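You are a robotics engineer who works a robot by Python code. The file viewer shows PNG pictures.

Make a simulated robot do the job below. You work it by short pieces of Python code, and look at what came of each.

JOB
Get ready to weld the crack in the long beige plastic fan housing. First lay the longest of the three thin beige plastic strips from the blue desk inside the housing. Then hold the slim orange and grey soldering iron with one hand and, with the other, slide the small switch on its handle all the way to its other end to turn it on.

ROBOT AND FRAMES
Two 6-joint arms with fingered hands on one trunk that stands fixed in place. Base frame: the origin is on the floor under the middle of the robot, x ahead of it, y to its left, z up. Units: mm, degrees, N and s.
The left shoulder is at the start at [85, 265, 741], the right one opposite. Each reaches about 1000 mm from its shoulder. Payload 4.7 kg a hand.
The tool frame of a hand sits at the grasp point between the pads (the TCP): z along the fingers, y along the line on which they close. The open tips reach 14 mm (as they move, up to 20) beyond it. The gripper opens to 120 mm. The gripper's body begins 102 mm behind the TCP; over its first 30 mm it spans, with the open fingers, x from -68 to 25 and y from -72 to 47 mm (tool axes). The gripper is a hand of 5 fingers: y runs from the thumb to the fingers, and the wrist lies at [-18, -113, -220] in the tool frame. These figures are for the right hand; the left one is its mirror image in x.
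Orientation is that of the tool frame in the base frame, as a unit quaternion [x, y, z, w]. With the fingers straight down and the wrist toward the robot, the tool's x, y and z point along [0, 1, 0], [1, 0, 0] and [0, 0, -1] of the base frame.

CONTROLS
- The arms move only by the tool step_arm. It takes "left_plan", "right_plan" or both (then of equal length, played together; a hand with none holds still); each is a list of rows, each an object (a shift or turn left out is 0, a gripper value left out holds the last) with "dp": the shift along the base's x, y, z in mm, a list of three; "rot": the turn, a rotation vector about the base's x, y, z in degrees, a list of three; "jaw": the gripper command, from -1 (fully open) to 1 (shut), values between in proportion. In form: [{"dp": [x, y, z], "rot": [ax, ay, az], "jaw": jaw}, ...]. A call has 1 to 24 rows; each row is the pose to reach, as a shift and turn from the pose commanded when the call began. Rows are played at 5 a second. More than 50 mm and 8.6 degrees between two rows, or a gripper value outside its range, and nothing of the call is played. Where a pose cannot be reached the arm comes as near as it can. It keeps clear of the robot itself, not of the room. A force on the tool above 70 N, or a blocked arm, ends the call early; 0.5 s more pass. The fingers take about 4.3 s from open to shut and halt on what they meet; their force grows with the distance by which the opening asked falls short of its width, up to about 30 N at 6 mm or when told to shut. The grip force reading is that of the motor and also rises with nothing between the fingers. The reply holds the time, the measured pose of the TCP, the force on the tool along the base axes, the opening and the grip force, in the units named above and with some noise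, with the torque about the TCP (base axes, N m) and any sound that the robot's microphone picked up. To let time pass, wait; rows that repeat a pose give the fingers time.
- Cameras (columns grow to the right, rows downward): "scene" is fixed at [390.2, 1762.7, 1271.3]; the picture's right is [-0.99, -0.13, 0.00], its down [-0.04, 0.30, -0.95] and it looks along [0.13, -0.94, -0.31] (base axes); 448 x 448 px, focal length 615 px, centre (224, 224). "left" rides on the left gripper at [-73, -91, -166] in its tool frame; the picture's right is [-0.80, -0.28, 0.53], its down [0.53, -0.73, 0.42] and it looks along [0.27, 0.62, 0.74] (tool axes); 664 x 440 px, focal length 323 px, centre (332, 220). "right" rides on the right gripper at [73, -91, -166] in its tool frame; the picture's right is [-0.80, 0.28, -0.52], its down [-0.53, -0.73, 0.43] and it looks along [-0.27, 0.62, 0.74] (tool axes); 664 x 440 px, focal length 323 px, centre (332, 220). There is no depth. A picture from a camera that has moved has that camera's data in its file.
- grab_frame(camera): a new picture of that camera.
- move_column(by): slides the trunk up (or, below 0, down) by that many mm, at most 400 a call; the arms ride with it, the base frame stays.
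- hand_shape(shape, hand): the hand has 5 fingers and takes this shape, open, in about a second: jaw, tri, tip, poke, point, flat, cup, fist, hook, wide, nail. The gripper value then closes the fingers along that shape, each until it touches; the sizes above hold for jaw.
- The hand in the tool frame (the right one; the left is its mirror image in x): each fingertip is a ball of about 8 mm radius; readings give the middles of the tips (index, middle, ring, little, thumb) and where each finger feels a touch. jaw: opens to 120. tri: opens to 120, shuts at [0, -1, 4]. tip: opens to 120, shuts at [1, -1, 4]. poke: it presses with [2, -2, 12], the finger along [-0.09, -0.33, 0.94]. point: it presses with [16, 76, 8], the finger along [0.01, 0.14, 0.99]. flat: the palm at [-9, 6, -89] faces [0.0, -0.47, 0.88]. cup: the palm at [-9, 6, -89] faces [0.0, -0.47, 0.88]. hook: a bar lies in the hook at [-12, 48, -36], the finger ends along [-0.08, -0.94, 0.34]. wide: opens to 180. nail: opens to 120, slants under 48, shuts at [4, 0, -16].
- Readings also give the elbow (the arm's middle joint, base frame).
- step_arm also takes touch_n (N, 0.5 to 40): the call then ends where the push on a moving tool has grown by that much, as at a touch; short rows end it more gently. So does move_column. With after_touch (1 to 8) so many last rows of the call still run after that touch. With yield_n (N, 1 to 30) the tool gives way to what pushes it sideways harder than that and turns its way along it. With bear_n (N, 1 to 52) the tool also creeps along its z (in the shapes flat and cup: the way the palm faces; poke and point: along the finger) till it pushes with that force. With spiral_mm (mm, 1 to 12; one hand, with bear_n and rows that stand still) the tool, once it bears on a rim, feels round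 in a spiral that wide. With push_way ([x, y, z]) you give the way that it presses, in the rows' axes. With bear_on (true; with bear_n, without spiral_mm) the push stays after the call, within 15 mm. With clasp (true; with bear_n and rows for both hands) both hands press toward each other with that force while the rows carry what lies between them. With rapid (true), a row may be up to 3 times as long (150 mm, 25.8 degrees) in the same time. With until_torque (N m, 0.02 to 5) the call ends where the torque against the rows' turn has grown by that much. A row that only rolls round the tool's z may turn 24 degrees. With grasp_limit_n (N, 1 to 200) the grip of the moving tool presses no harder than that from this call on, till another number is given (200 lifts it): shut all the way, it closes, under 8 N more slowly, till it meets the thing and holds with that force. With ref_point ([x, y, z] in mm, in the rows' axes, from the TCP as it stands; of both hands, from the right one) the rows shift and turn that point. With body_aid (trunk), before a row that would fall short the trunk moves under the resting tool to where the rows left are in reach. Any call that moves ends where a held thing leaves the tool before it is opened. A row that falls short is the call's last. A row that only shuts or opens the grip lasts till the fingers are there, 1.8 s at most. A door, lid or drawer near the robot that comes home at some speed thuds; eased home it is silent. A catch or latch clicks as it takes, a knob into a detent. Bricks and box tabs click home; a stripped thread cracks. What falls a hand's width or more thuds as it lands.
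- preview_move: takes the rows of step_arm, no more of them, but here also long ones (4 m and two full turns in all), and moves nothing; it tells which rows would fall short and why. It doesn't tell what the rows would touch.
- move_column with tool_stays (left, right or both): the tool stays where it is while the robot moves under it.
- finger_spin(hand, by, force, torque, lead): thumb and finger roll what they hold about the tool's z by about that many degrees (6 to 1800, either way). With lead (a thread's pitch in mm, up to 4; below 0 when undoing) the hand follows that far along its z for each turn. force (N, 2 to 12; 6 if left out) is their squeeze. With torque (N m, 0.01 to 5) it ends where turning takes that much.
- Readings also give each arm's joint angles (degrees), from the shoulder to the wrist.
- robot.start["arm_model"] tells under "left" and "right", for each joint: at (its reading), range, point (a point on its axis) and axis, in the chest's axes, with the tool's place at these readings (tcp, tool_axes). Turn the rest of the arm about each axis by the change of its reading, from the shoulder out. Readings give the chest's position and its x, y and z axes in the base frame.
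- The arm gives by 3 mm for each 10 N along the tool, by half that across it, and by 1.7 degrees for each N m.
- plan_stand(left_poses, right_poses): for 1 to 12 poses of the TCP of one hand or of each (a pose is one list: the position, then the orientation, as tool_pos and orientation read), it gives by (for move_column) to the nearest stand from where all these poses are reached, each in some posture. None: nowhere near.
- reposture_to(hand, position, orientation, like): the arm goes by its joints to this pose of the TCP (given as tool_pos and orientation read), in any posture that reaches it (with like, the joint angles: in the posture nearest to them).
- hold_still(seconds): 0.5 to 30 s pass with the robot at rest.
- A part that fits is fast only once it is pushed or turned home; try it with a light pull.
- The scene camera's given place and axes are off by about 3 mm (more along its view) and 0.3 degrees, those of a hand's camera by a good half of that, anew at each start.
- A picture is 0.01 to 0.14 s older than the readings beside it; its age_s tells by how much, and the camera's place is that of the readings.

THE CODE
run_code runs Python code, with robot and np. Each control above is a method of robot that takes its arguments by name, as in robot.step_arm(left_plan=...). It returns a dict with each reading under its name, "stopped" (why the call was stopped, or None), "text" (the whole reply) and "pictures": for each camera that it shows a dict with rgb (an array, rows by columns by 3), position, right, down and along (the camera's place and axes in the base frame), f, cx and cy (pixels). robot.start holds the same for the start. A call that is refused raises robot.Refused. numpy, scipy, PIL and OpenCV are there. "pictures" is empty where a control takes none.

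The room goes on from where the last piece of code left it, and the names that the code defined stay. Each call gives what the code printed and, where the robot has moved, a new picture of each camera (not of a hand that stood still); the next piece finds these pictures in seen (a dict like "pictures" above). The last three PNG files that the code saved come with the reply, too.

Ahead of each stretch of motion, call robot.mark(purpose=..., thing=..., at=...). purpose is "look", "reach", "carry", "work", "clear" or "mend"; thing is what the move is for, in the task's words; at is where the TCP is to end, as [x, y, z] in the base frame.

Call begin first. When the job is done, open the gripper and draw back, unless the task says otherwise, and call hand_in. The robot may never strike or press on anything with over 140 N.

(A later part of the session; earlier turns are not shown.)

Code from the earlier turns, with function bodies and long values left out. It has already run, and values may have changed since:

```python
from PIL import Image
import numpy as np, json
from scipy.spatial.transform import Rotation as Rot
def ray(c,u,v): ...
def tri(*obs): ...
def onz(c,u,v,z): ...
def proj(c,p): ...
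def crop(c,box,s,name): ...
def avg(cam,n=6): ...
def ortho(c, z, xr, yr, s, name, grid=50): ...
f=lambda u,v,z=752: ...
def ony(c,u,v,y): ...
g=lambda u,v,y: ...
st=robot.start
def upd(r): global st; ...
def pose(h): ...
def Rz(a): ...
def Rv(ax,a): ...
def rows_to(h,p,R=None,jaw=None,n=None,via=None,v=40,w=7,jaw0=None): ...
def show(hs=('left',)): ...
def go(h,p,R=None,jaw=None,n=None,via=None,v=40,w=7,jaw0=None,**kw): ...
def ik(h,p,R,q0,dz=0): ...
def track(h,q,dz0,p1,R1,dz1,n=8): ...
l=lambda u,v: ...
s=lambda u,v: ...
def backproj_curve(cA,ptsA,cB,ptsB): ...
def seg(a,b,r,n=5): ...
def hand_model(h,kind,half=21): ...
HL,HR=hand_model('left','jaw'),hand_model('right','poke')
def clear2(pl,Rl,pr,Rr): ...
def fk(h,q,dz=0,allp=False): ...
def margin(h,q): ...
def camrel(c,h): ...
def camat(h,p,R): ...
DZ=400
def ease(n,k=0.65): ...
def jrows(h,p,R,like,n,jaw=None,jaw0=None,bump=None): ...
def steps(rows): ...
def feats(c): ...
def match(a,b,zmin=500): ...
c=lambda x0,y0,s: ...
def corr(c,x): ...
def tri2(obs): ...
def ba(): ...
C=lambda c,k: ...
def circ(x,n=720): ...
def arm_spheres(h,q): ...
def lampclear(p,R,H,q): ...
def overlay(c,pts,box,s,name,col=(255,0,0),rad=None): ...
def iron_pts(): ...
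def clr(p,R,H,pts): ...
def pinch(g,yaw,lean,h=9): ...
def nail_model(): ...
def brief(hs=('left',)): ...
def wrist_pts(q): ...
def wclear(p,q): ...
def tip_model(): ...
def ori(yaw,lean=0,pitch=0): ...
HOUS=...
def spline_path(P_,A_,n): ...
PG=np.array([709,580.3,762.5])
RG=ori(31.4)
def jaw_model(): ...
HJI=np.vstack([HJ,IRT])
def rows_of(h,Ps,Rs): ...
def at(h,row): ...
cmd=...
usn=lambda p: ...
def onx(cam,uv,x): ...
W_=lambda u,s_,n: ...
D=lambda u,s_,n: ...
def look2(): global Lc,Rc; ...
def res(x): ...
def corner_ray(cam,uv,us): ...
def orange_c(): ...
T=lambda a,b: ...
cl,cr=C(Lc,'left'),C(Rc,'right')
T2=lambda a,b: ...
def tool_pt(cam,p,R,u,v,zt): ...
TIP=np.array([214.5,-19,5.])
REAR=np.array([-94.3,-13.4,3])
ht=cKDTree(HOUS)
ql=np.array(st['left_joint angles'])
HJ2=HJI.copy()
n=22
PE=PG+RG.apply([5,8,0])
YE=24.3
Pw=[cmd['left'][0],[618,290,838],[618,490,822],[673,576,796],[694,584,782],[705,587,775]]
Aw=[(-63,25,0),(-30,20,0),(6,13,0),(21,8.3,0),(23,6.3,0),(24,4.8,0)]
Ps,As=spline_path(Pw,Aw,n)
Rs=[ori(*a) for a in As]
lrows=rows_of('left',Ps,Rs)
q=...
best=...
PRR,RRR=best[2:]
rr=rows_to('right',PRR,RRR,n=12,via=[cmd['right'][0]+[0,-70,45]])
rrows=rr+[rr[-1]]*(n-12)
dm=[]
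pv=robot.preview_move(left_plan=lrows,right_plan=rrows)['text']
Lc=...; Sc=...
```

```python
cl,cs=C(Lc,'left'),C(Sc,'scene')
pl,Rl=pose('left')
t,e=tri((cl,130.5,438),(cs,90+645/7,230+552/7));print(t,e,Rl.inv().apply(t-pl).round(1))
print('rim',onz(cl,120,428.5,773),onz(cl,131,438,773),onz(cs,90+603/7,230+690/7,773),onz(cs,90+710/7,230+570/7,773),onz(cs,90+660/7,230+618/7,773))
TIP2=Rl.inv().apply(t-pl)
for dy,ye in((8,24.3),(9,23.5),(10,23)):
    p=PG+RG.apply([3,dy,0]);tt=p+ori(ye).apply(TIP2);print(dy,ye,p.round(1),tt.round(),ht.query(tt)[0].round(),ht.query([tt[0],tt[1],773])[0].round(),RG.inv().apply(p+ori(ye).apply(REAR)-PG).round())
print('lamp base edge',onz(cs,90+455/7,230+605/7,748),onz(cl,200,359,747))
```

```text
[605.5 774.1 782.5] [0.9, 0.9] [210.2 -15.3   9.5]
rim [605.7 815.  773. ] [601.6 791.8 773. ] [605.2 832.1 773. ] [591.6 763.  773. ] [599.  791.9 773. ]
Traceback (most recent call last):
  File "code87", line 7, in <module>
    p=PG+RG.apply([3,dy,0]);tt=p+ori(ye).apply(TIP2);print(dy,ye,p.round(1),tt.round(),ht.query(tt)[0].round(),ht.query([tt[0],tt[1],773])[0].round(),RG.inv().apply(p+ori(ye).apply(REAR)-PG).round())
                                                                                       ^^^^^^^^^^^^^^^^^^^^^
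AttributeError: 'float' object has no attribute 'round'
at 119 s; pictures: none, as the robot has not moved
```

```python
for dx,dy,ye in((5,8,24.3),(3,9,23.5),(3,11,23.5)):
    p=PG+RG.apply([dx,dy,0]);tt=p+ori(ye).apply(TIP2);print(dy,ye,p.round(1),tt.round(),round(ht.query(tt)[0]),round(ht.query([tt[0],tt[1],773])[0]),RG.inv().apply(p+ori(ye).apply(REAR)-PG).round(),'collar',(p+ori(ye).apply([120,-12,3])).round())
print('lamp base edge',onz(cs,90+455/7,230+605/7,748),onz(cl,200,359,747),onz(cl,177,347,747))
```

```text
8 24.3 [713.2 588.7 762.5] [613. 774. 753.] 32 25 [-87. -17.   3.] collar [653. 693. 760.]
9 23.5 [715.1 587.5 762.5] [617. 774. 753.] 35 29 [-89. -17.   3.] collar [656. 693. 760.]
11 23.5 [716.8 588.6 762.5] [619. 775. 753.] 36 30 [-89. -15.   3.] collar [658. 694. 760.]
lamp base edge [665.3 743.5 748. ] [663.8 758.2 747. ] [674.3 801.5 747. ]
at 119 s; pictures: none, as the robot has not moved
```

```python
cmd['left']=(np.array(Ps[-1]),Rs[-1])
Pq=[[708,587.6,773],[711,588.2,770.5],[712.6,588.6,767.5],[713.2,588.7,765],[713.2,588.7,763.3],[713.2,588.7,762],[713.2,588.7,761]]
Aq=[(24.1,4.2),(24.2,3.4),(24.3,2.6),(24.3,1.8),(24.3,1.2),(24.3,0.7),(24.3,0.4)]
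rows=rows_of('left',Pq,[ori(*a) for a in Aq])
r=upd(robot.step_arm(left_plan=rows,touch_n=3.5));print(r['stopped']);brief(('left',))
Lc=avg('left',5);Image.fromarray(Lc['rgb']).resize((1328,880),Image.BICUBIC).save('full.png')
Sc=avg('scene',8);crop(Sc,(90,230,250,350),7,'s1.png')
```

```text
None
time_s: 120.5
left_tool_pos: [713.2, 588.5, 762.6]
left_orientation: [0.544, 0.839, 0.004, -0.003]
left_ft_force: [-0.3, -0.7, 1.1]
left_ft_torque: [0.05, 0.08, -0.01]
left_width: 13.8
left_grasp_force: 16.6
left_shape: jaw
left_fingertips: [[-8.4, 15.1, 4.9], [12.5, 14.3, 4.9], [32.0, 14.5, -1.1], [51.2, 11.2, -14.0], [-0.5, -19.5, 4.0]]
left_touch: [[-8.2, 9.0, 3.7], [12.8, 7.4, 4.7], [31.3, 8.5, 0.1], -, [0.0, -13.1, 2.1]]
left_joint angles: [27.7, 44.7, 0.0, 82.6, 27.5, -77.5, 25.7]
left_elbow: [285.6, 551.3, 888.0]
left joints allow a turn about the tool's z of: [90.0, -110.0]
at 121 s; pictures: scene, left, full.png, s1.png
```

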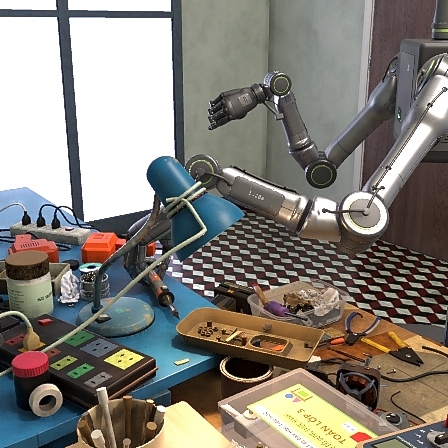

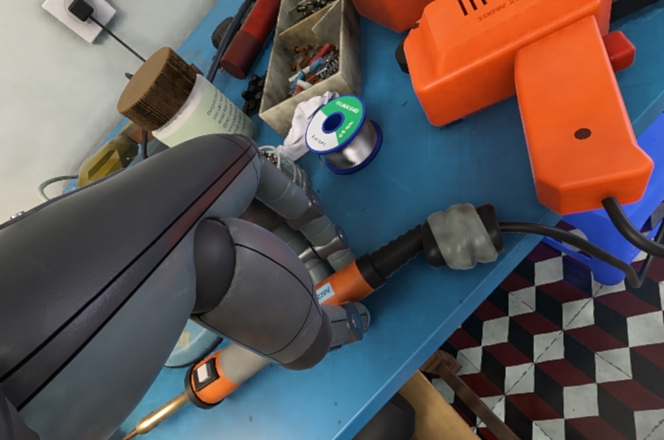

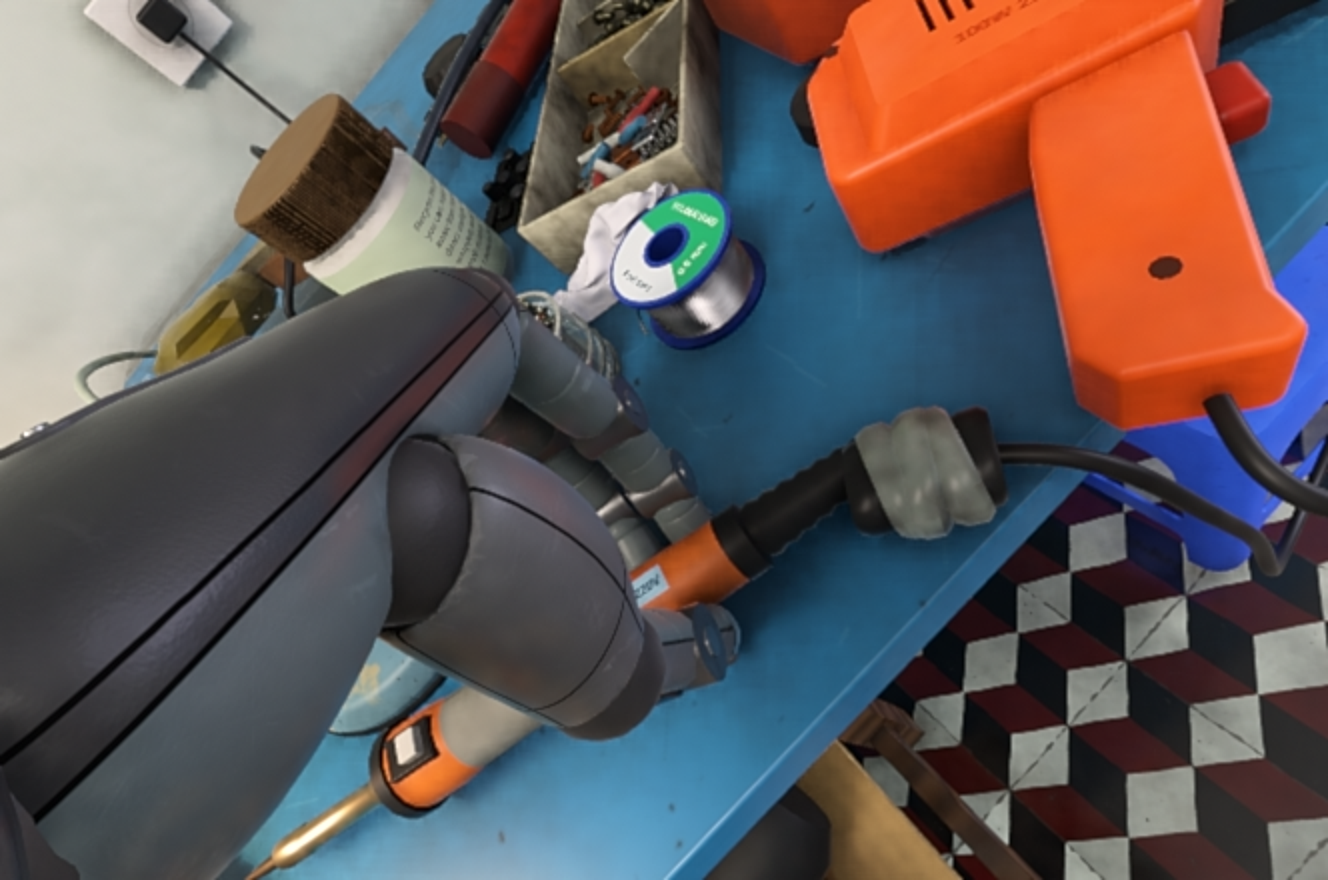

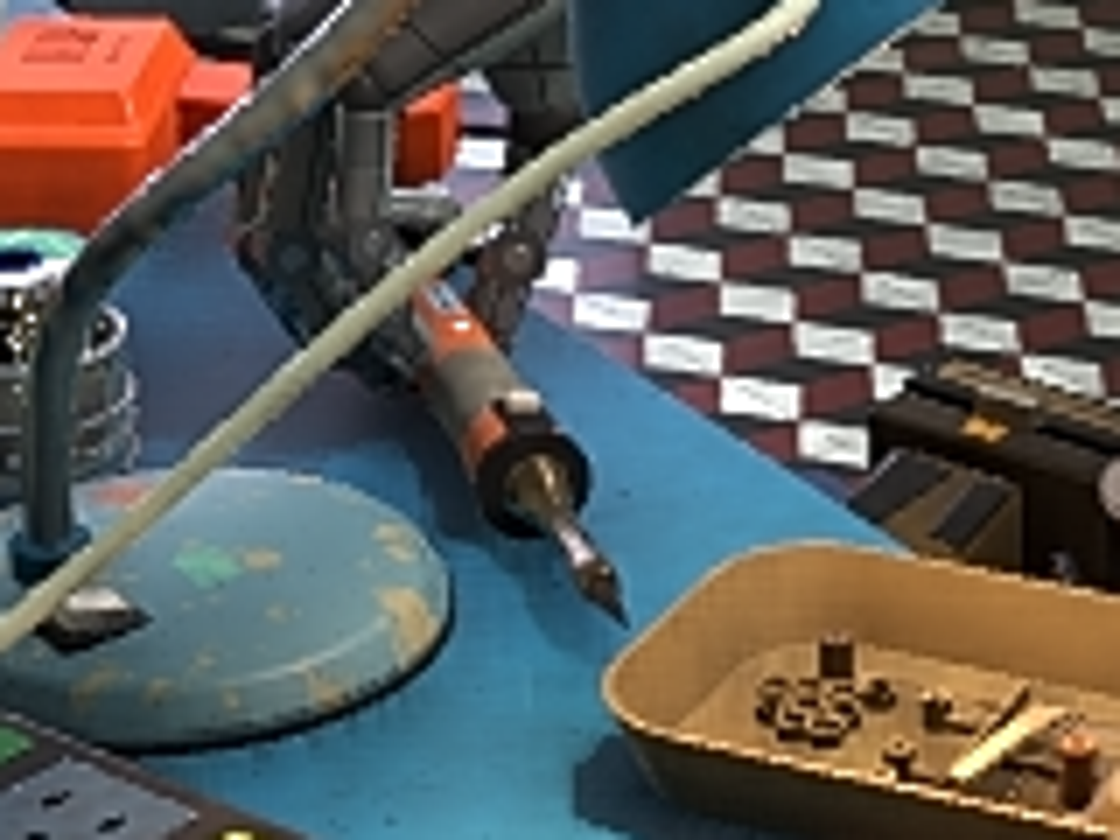

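```python
robot.mark(purpose='clear',thing='slim orange and grey soldering iron',at=[660,500,890])
r=upd(robot.step_arm(left_plan=[{'jaw':0.15}]));print(r['stopped']);brief(('left',))
Lc=avg('left',5);Image.fromarray(Lc['rgb']).resize((1328,880),Image.BICUBIC).save('full.png')
Sc=avg('scene',8);crop(Sc,(90,230,250,350),7,'s1.png')
```

```text
None
time_s: 122.1
left_tool_pos: [712.8, 588.7, 761.2]
left_orientation: [0.544, 0.839, 0.003, -0.002]
left_ft_force: [-0.3, 1.1, -0.5]
left_mean force: [0.2, 0.19, 0.42]
left_ft_torque: [0.0, 0.0, -0.01]
left_width: 49.6
left_grasp_force: 0.0
left_shape: jaw
left_fingertips: [[-7.7, 33.7, 5.1], [12.9, 33.9, 5.1], [32.1, 35.6, 0.8], [51.7, 37.7, -14.6], [0.0, -34.2, 4.2]]
left_joint angles: [27.6, 44.6, 0.0, 82.4, 27.7, -77.2, 25.6]
left_elbow: [285.0, 548.7, 887.0]
left joints allow a turn about the tool's z of: [90.0, -110.0]
at 122 s; pictures: scene, left, full.png, s1.png
```

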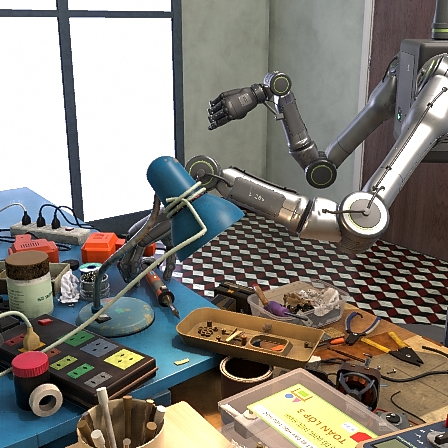

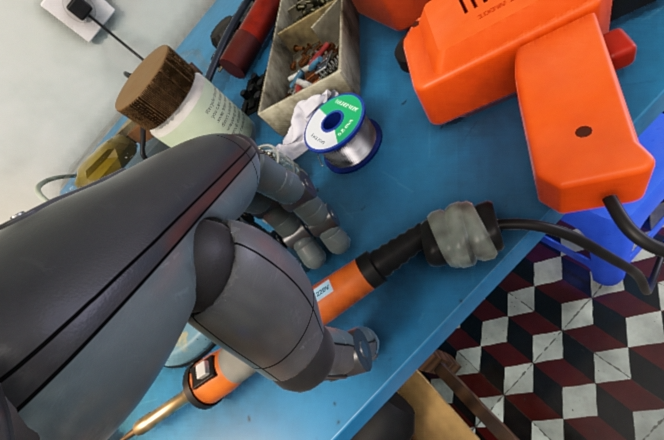

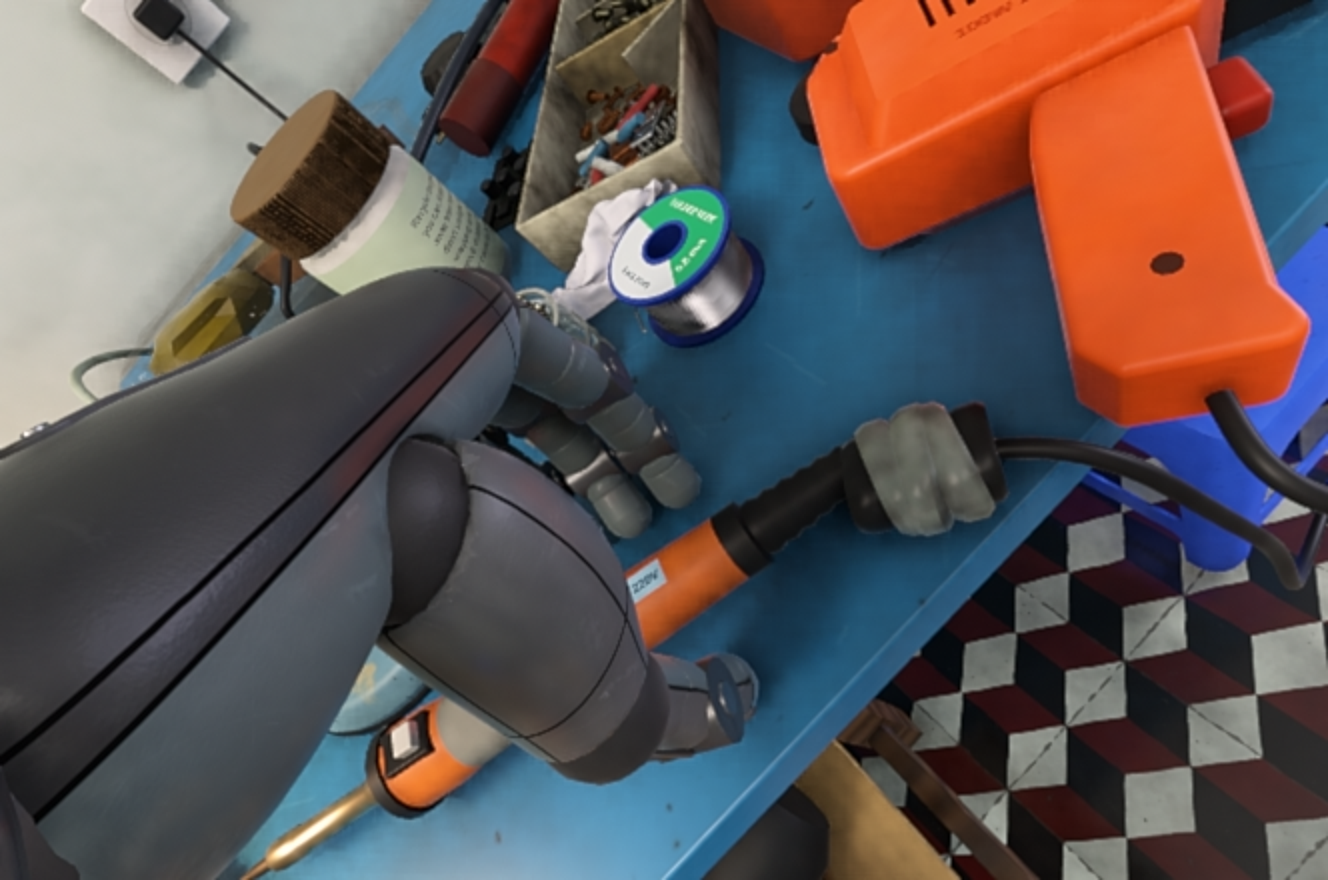

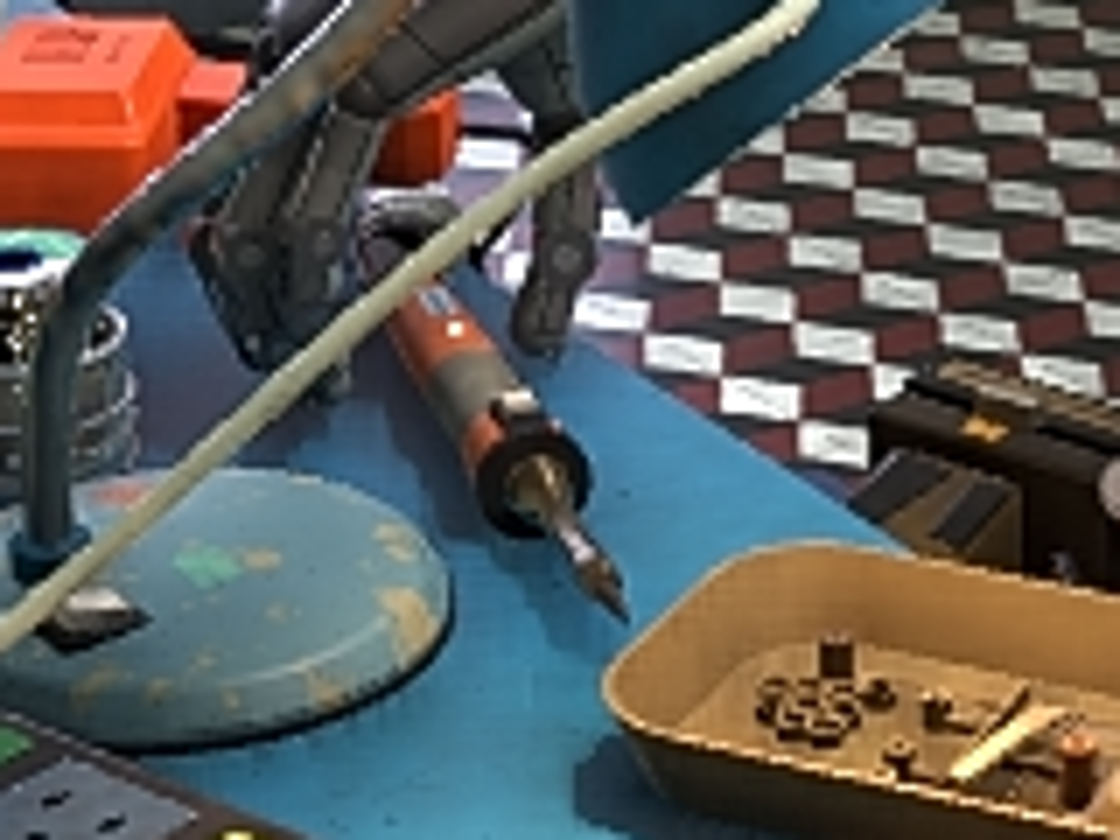

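```python
cmd['left']=pose('left');p0=cmd['left'][0]
PF=np.array([660,500,890.]);RF=ori(20,0,12)
rows=rows_to('left',PF,RF,via=[p0+[0,0,70],p0+[-8,-12,110]],v=26)
Hh=HJI[~((np.abs(HJI[:,2]-2)<1e-6))]
q=np.array(st['left_joint angles']);cl_=[]
for i,x in enumerate(rows):
    p=p0+x['dp'];R=Rot.from_rotvec(x['rot'],degrees=True)*cmd['left'][1];q,e=ik('left',p,R,q,DZ)
    cl_.append(min(lampclear(p,R,Hh,q)[0],wclear(p,q)));print(p.round(),cl_[-1],round(e,1))
    if p[2]>800:x['jaw']=-0.5
pv=robot.preview_move(left_plan=rows)['text'];print(pv[:120])
if pv.startswith('every') and min(cl_)>50:
    r=upd(robot.step_arm(left_plan=rows));print(r['stopped']);brief(('left',))
    Lc=avg('left',8);Image.fromarray(Lc['rgb']).resize((1328,880),Image.BICUBIC).save('full.png')
    Sc=avg('scene',8);crop(Sc,(90,230,330,390),5,'s1.png')
```

```text
[713. 589. 774.] 151.2 0.0
[712. 588. 792.] 151.0 0.0
[710. 585. 814.] 153.2 0.0
[706. 578. 835.] 154.6 0.0
[699. 567. 854.] 160.5 0.0
[690. 551. 869.] 169.4 0.0
[679. 532. 879.] 181.8 0.0
[668. 513. 886.] 196.4 0.0
[660. 500. 890.] 208.0 0.0
every row is in reach
left fingertips at the last pose, as now bent (base frame): [[696.0, 504.0, 891.0], [688.0, 524.0,
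None
time_s: 124.5
left_tool_pos: [659.7, 499.9, 888.6]
left_orientation: [0.569, 0.816, 0.084, 0.059]
left_ft_force: [-0.5, -1.1, 0.0]
left_ft_torque: [0.02, 0.0, 0.05]
left_width: 90.0
left_grasp_force: 0.1
left_shape: jaw
left_fingertips: [[-7.4, 52.4, 4.5], [13.6, 53.3, 5.0], [32.7, 53.2, 0.9], [50.6, 55.2, -17.6], [-0.3, -55.3, 3.7]]
left_joint angles: [24.1, 49.5, 0.0, 114.4, 26.9, -90.5, 39.0]
left_elbow: [253.7, 577.4, 900.7]
left joints allow a turn about the tool's z of: [120.0, -40.0]
at 124 s; pictures: scene, left, full.png, s1.png
```

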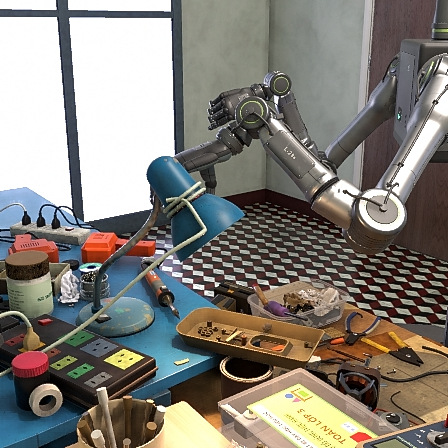

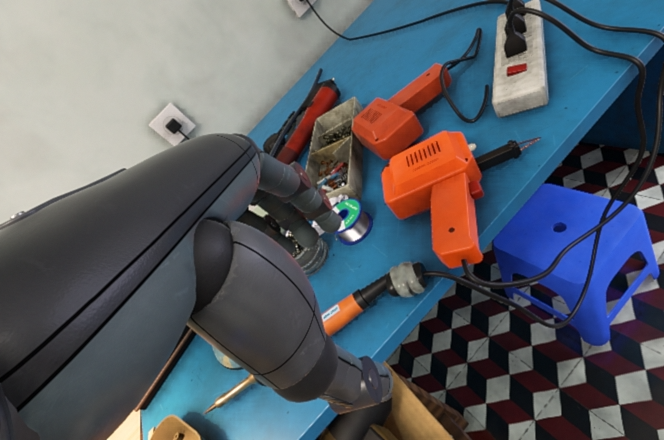

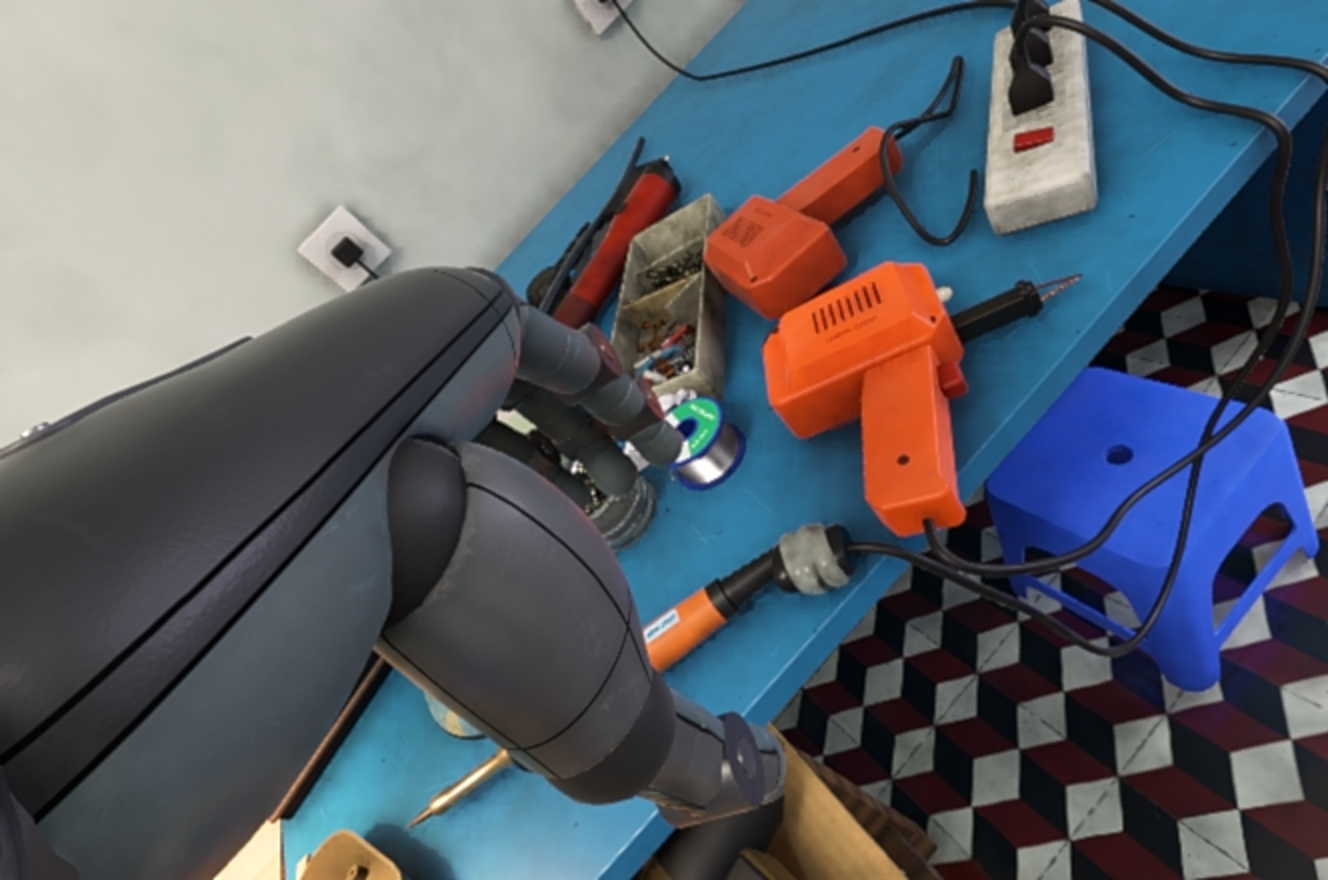

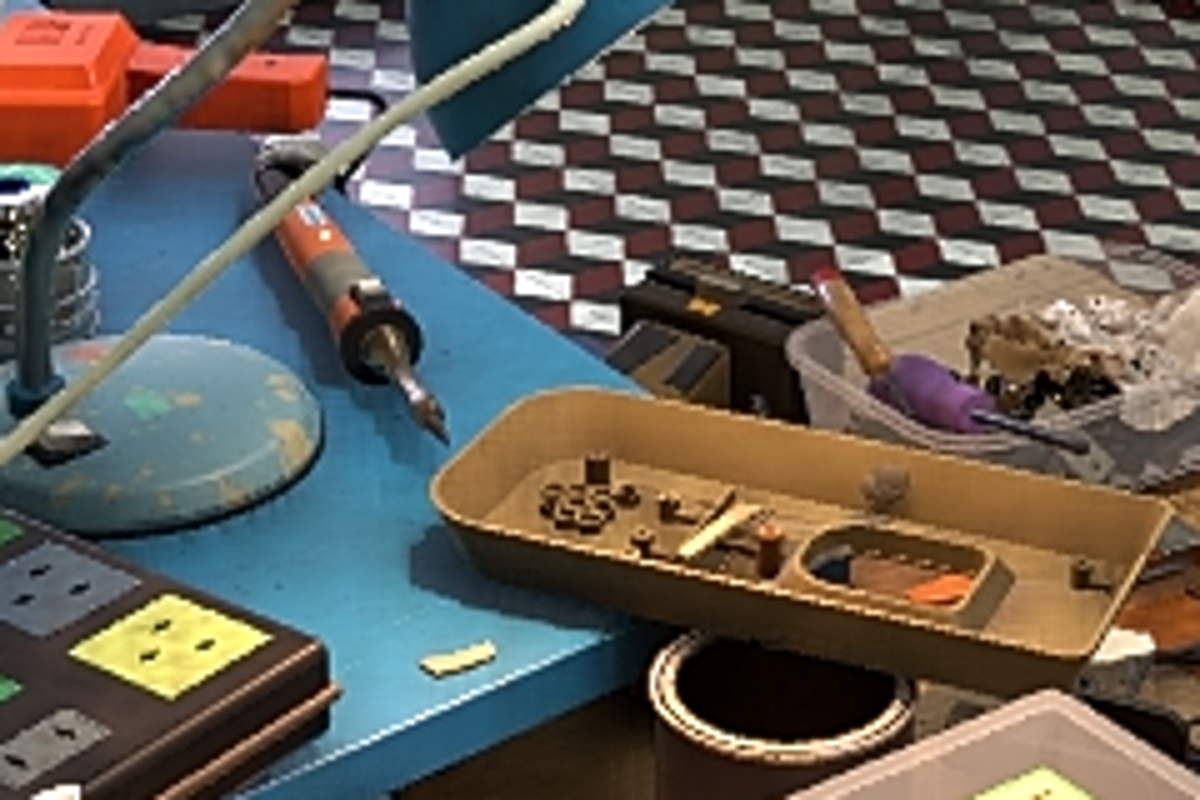

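```python
S0=robot.start['pictures']['scene']['rgb']
im=Image.new('RGB',(1344,1800))
im.paste(Image.fromarray(S0).crop((0,148,448,448)).resize((1344,900),Image.BICUBIC),(0,0))
im.paste(Image.fromarray(Sc['rgb']).crop((0,148,448,448)).resize((1344,900),Image.BICUBIC),(0,900));im.save('cmp.png')
t,e=tri((C(Lc,'left'),203.5,414),(C(Sc,'scene'),90+448/5,230+445/5));print(t,e,ht.query(t)[0])
```

```text
[610.6 774.7 762. ] [0.7, 0.7] 24.868654969660184
at 124 s; pictures: cmp.png
```

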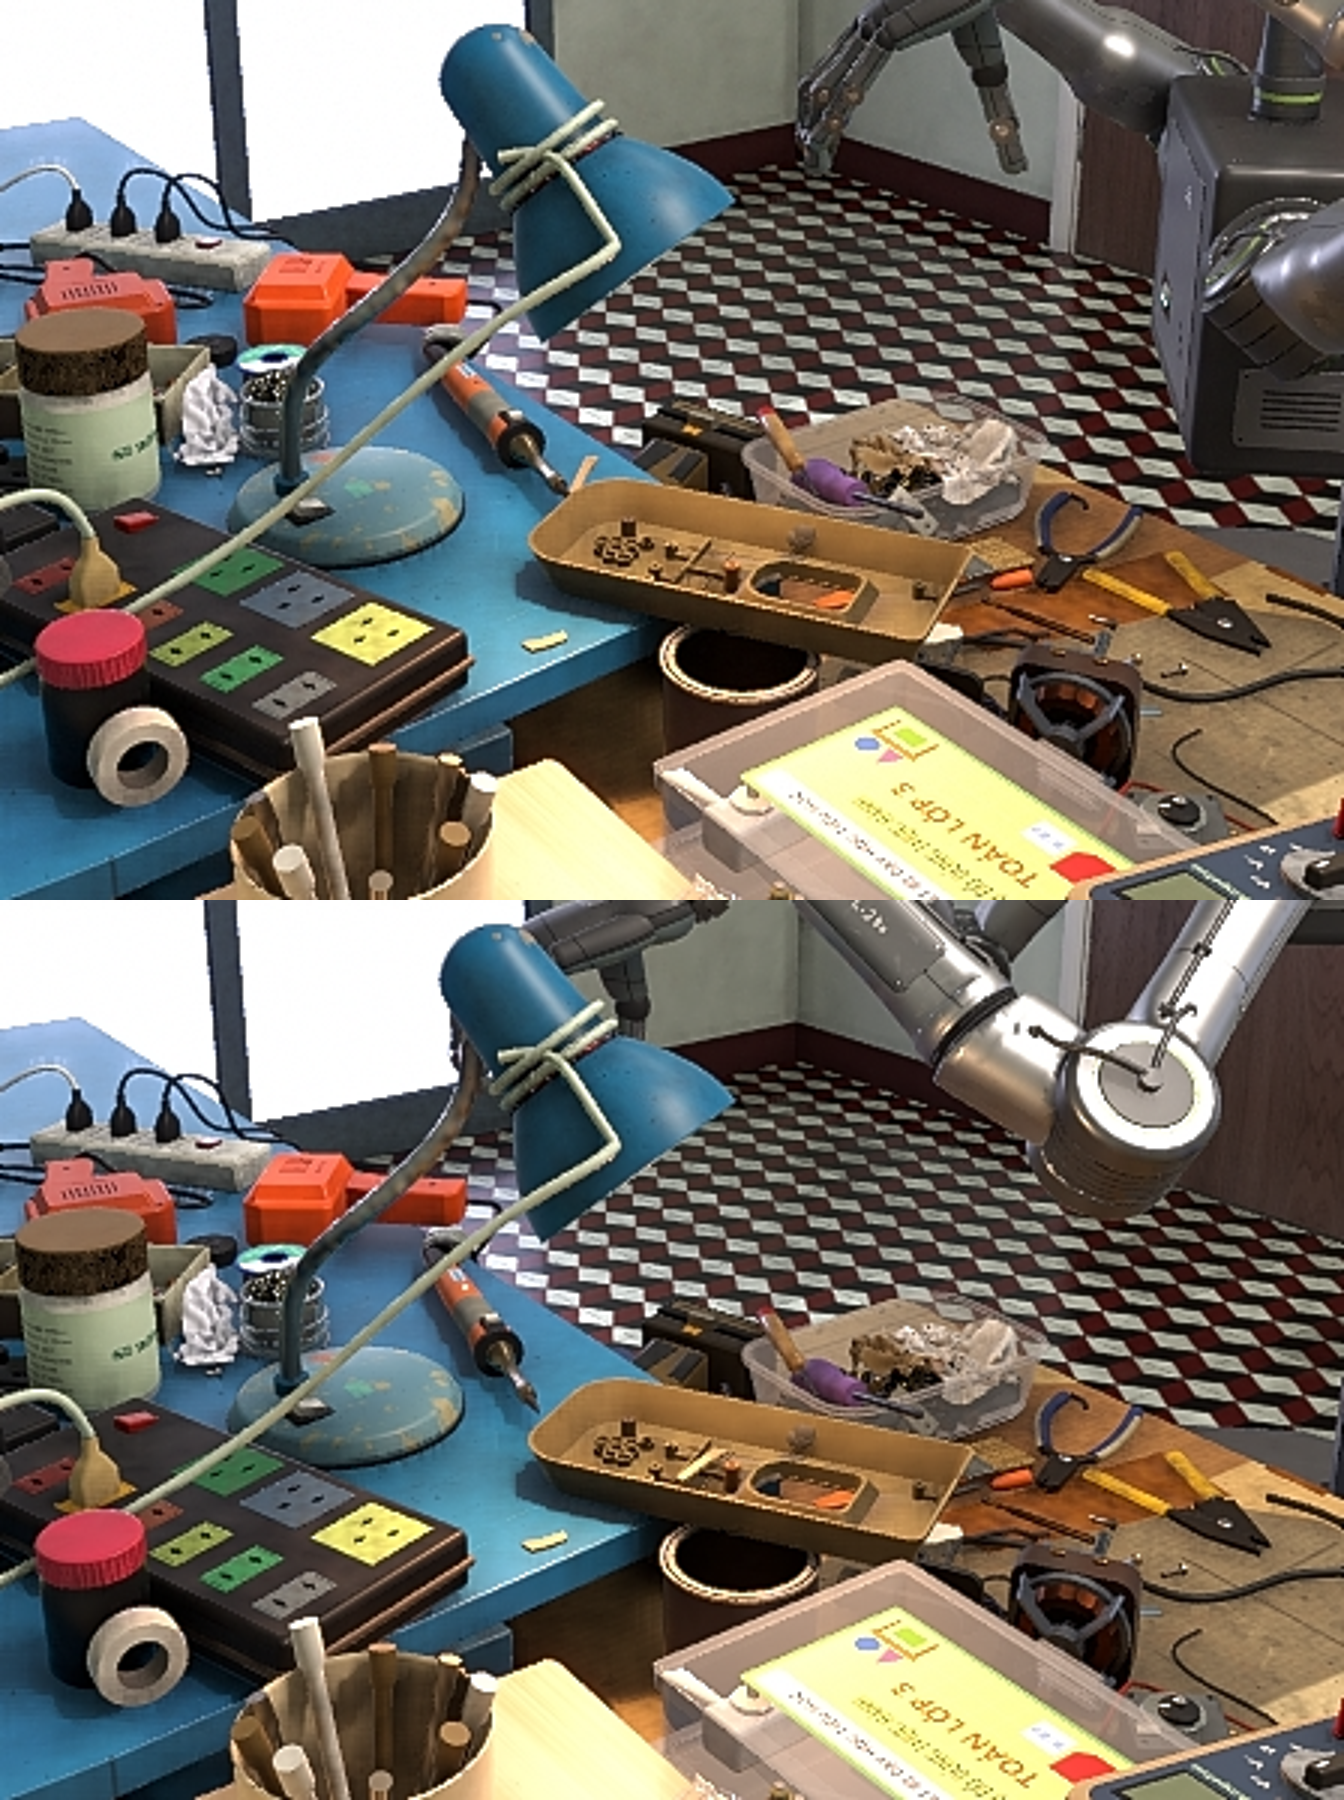

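Request:
hand_in()

```text
Handed in.
```

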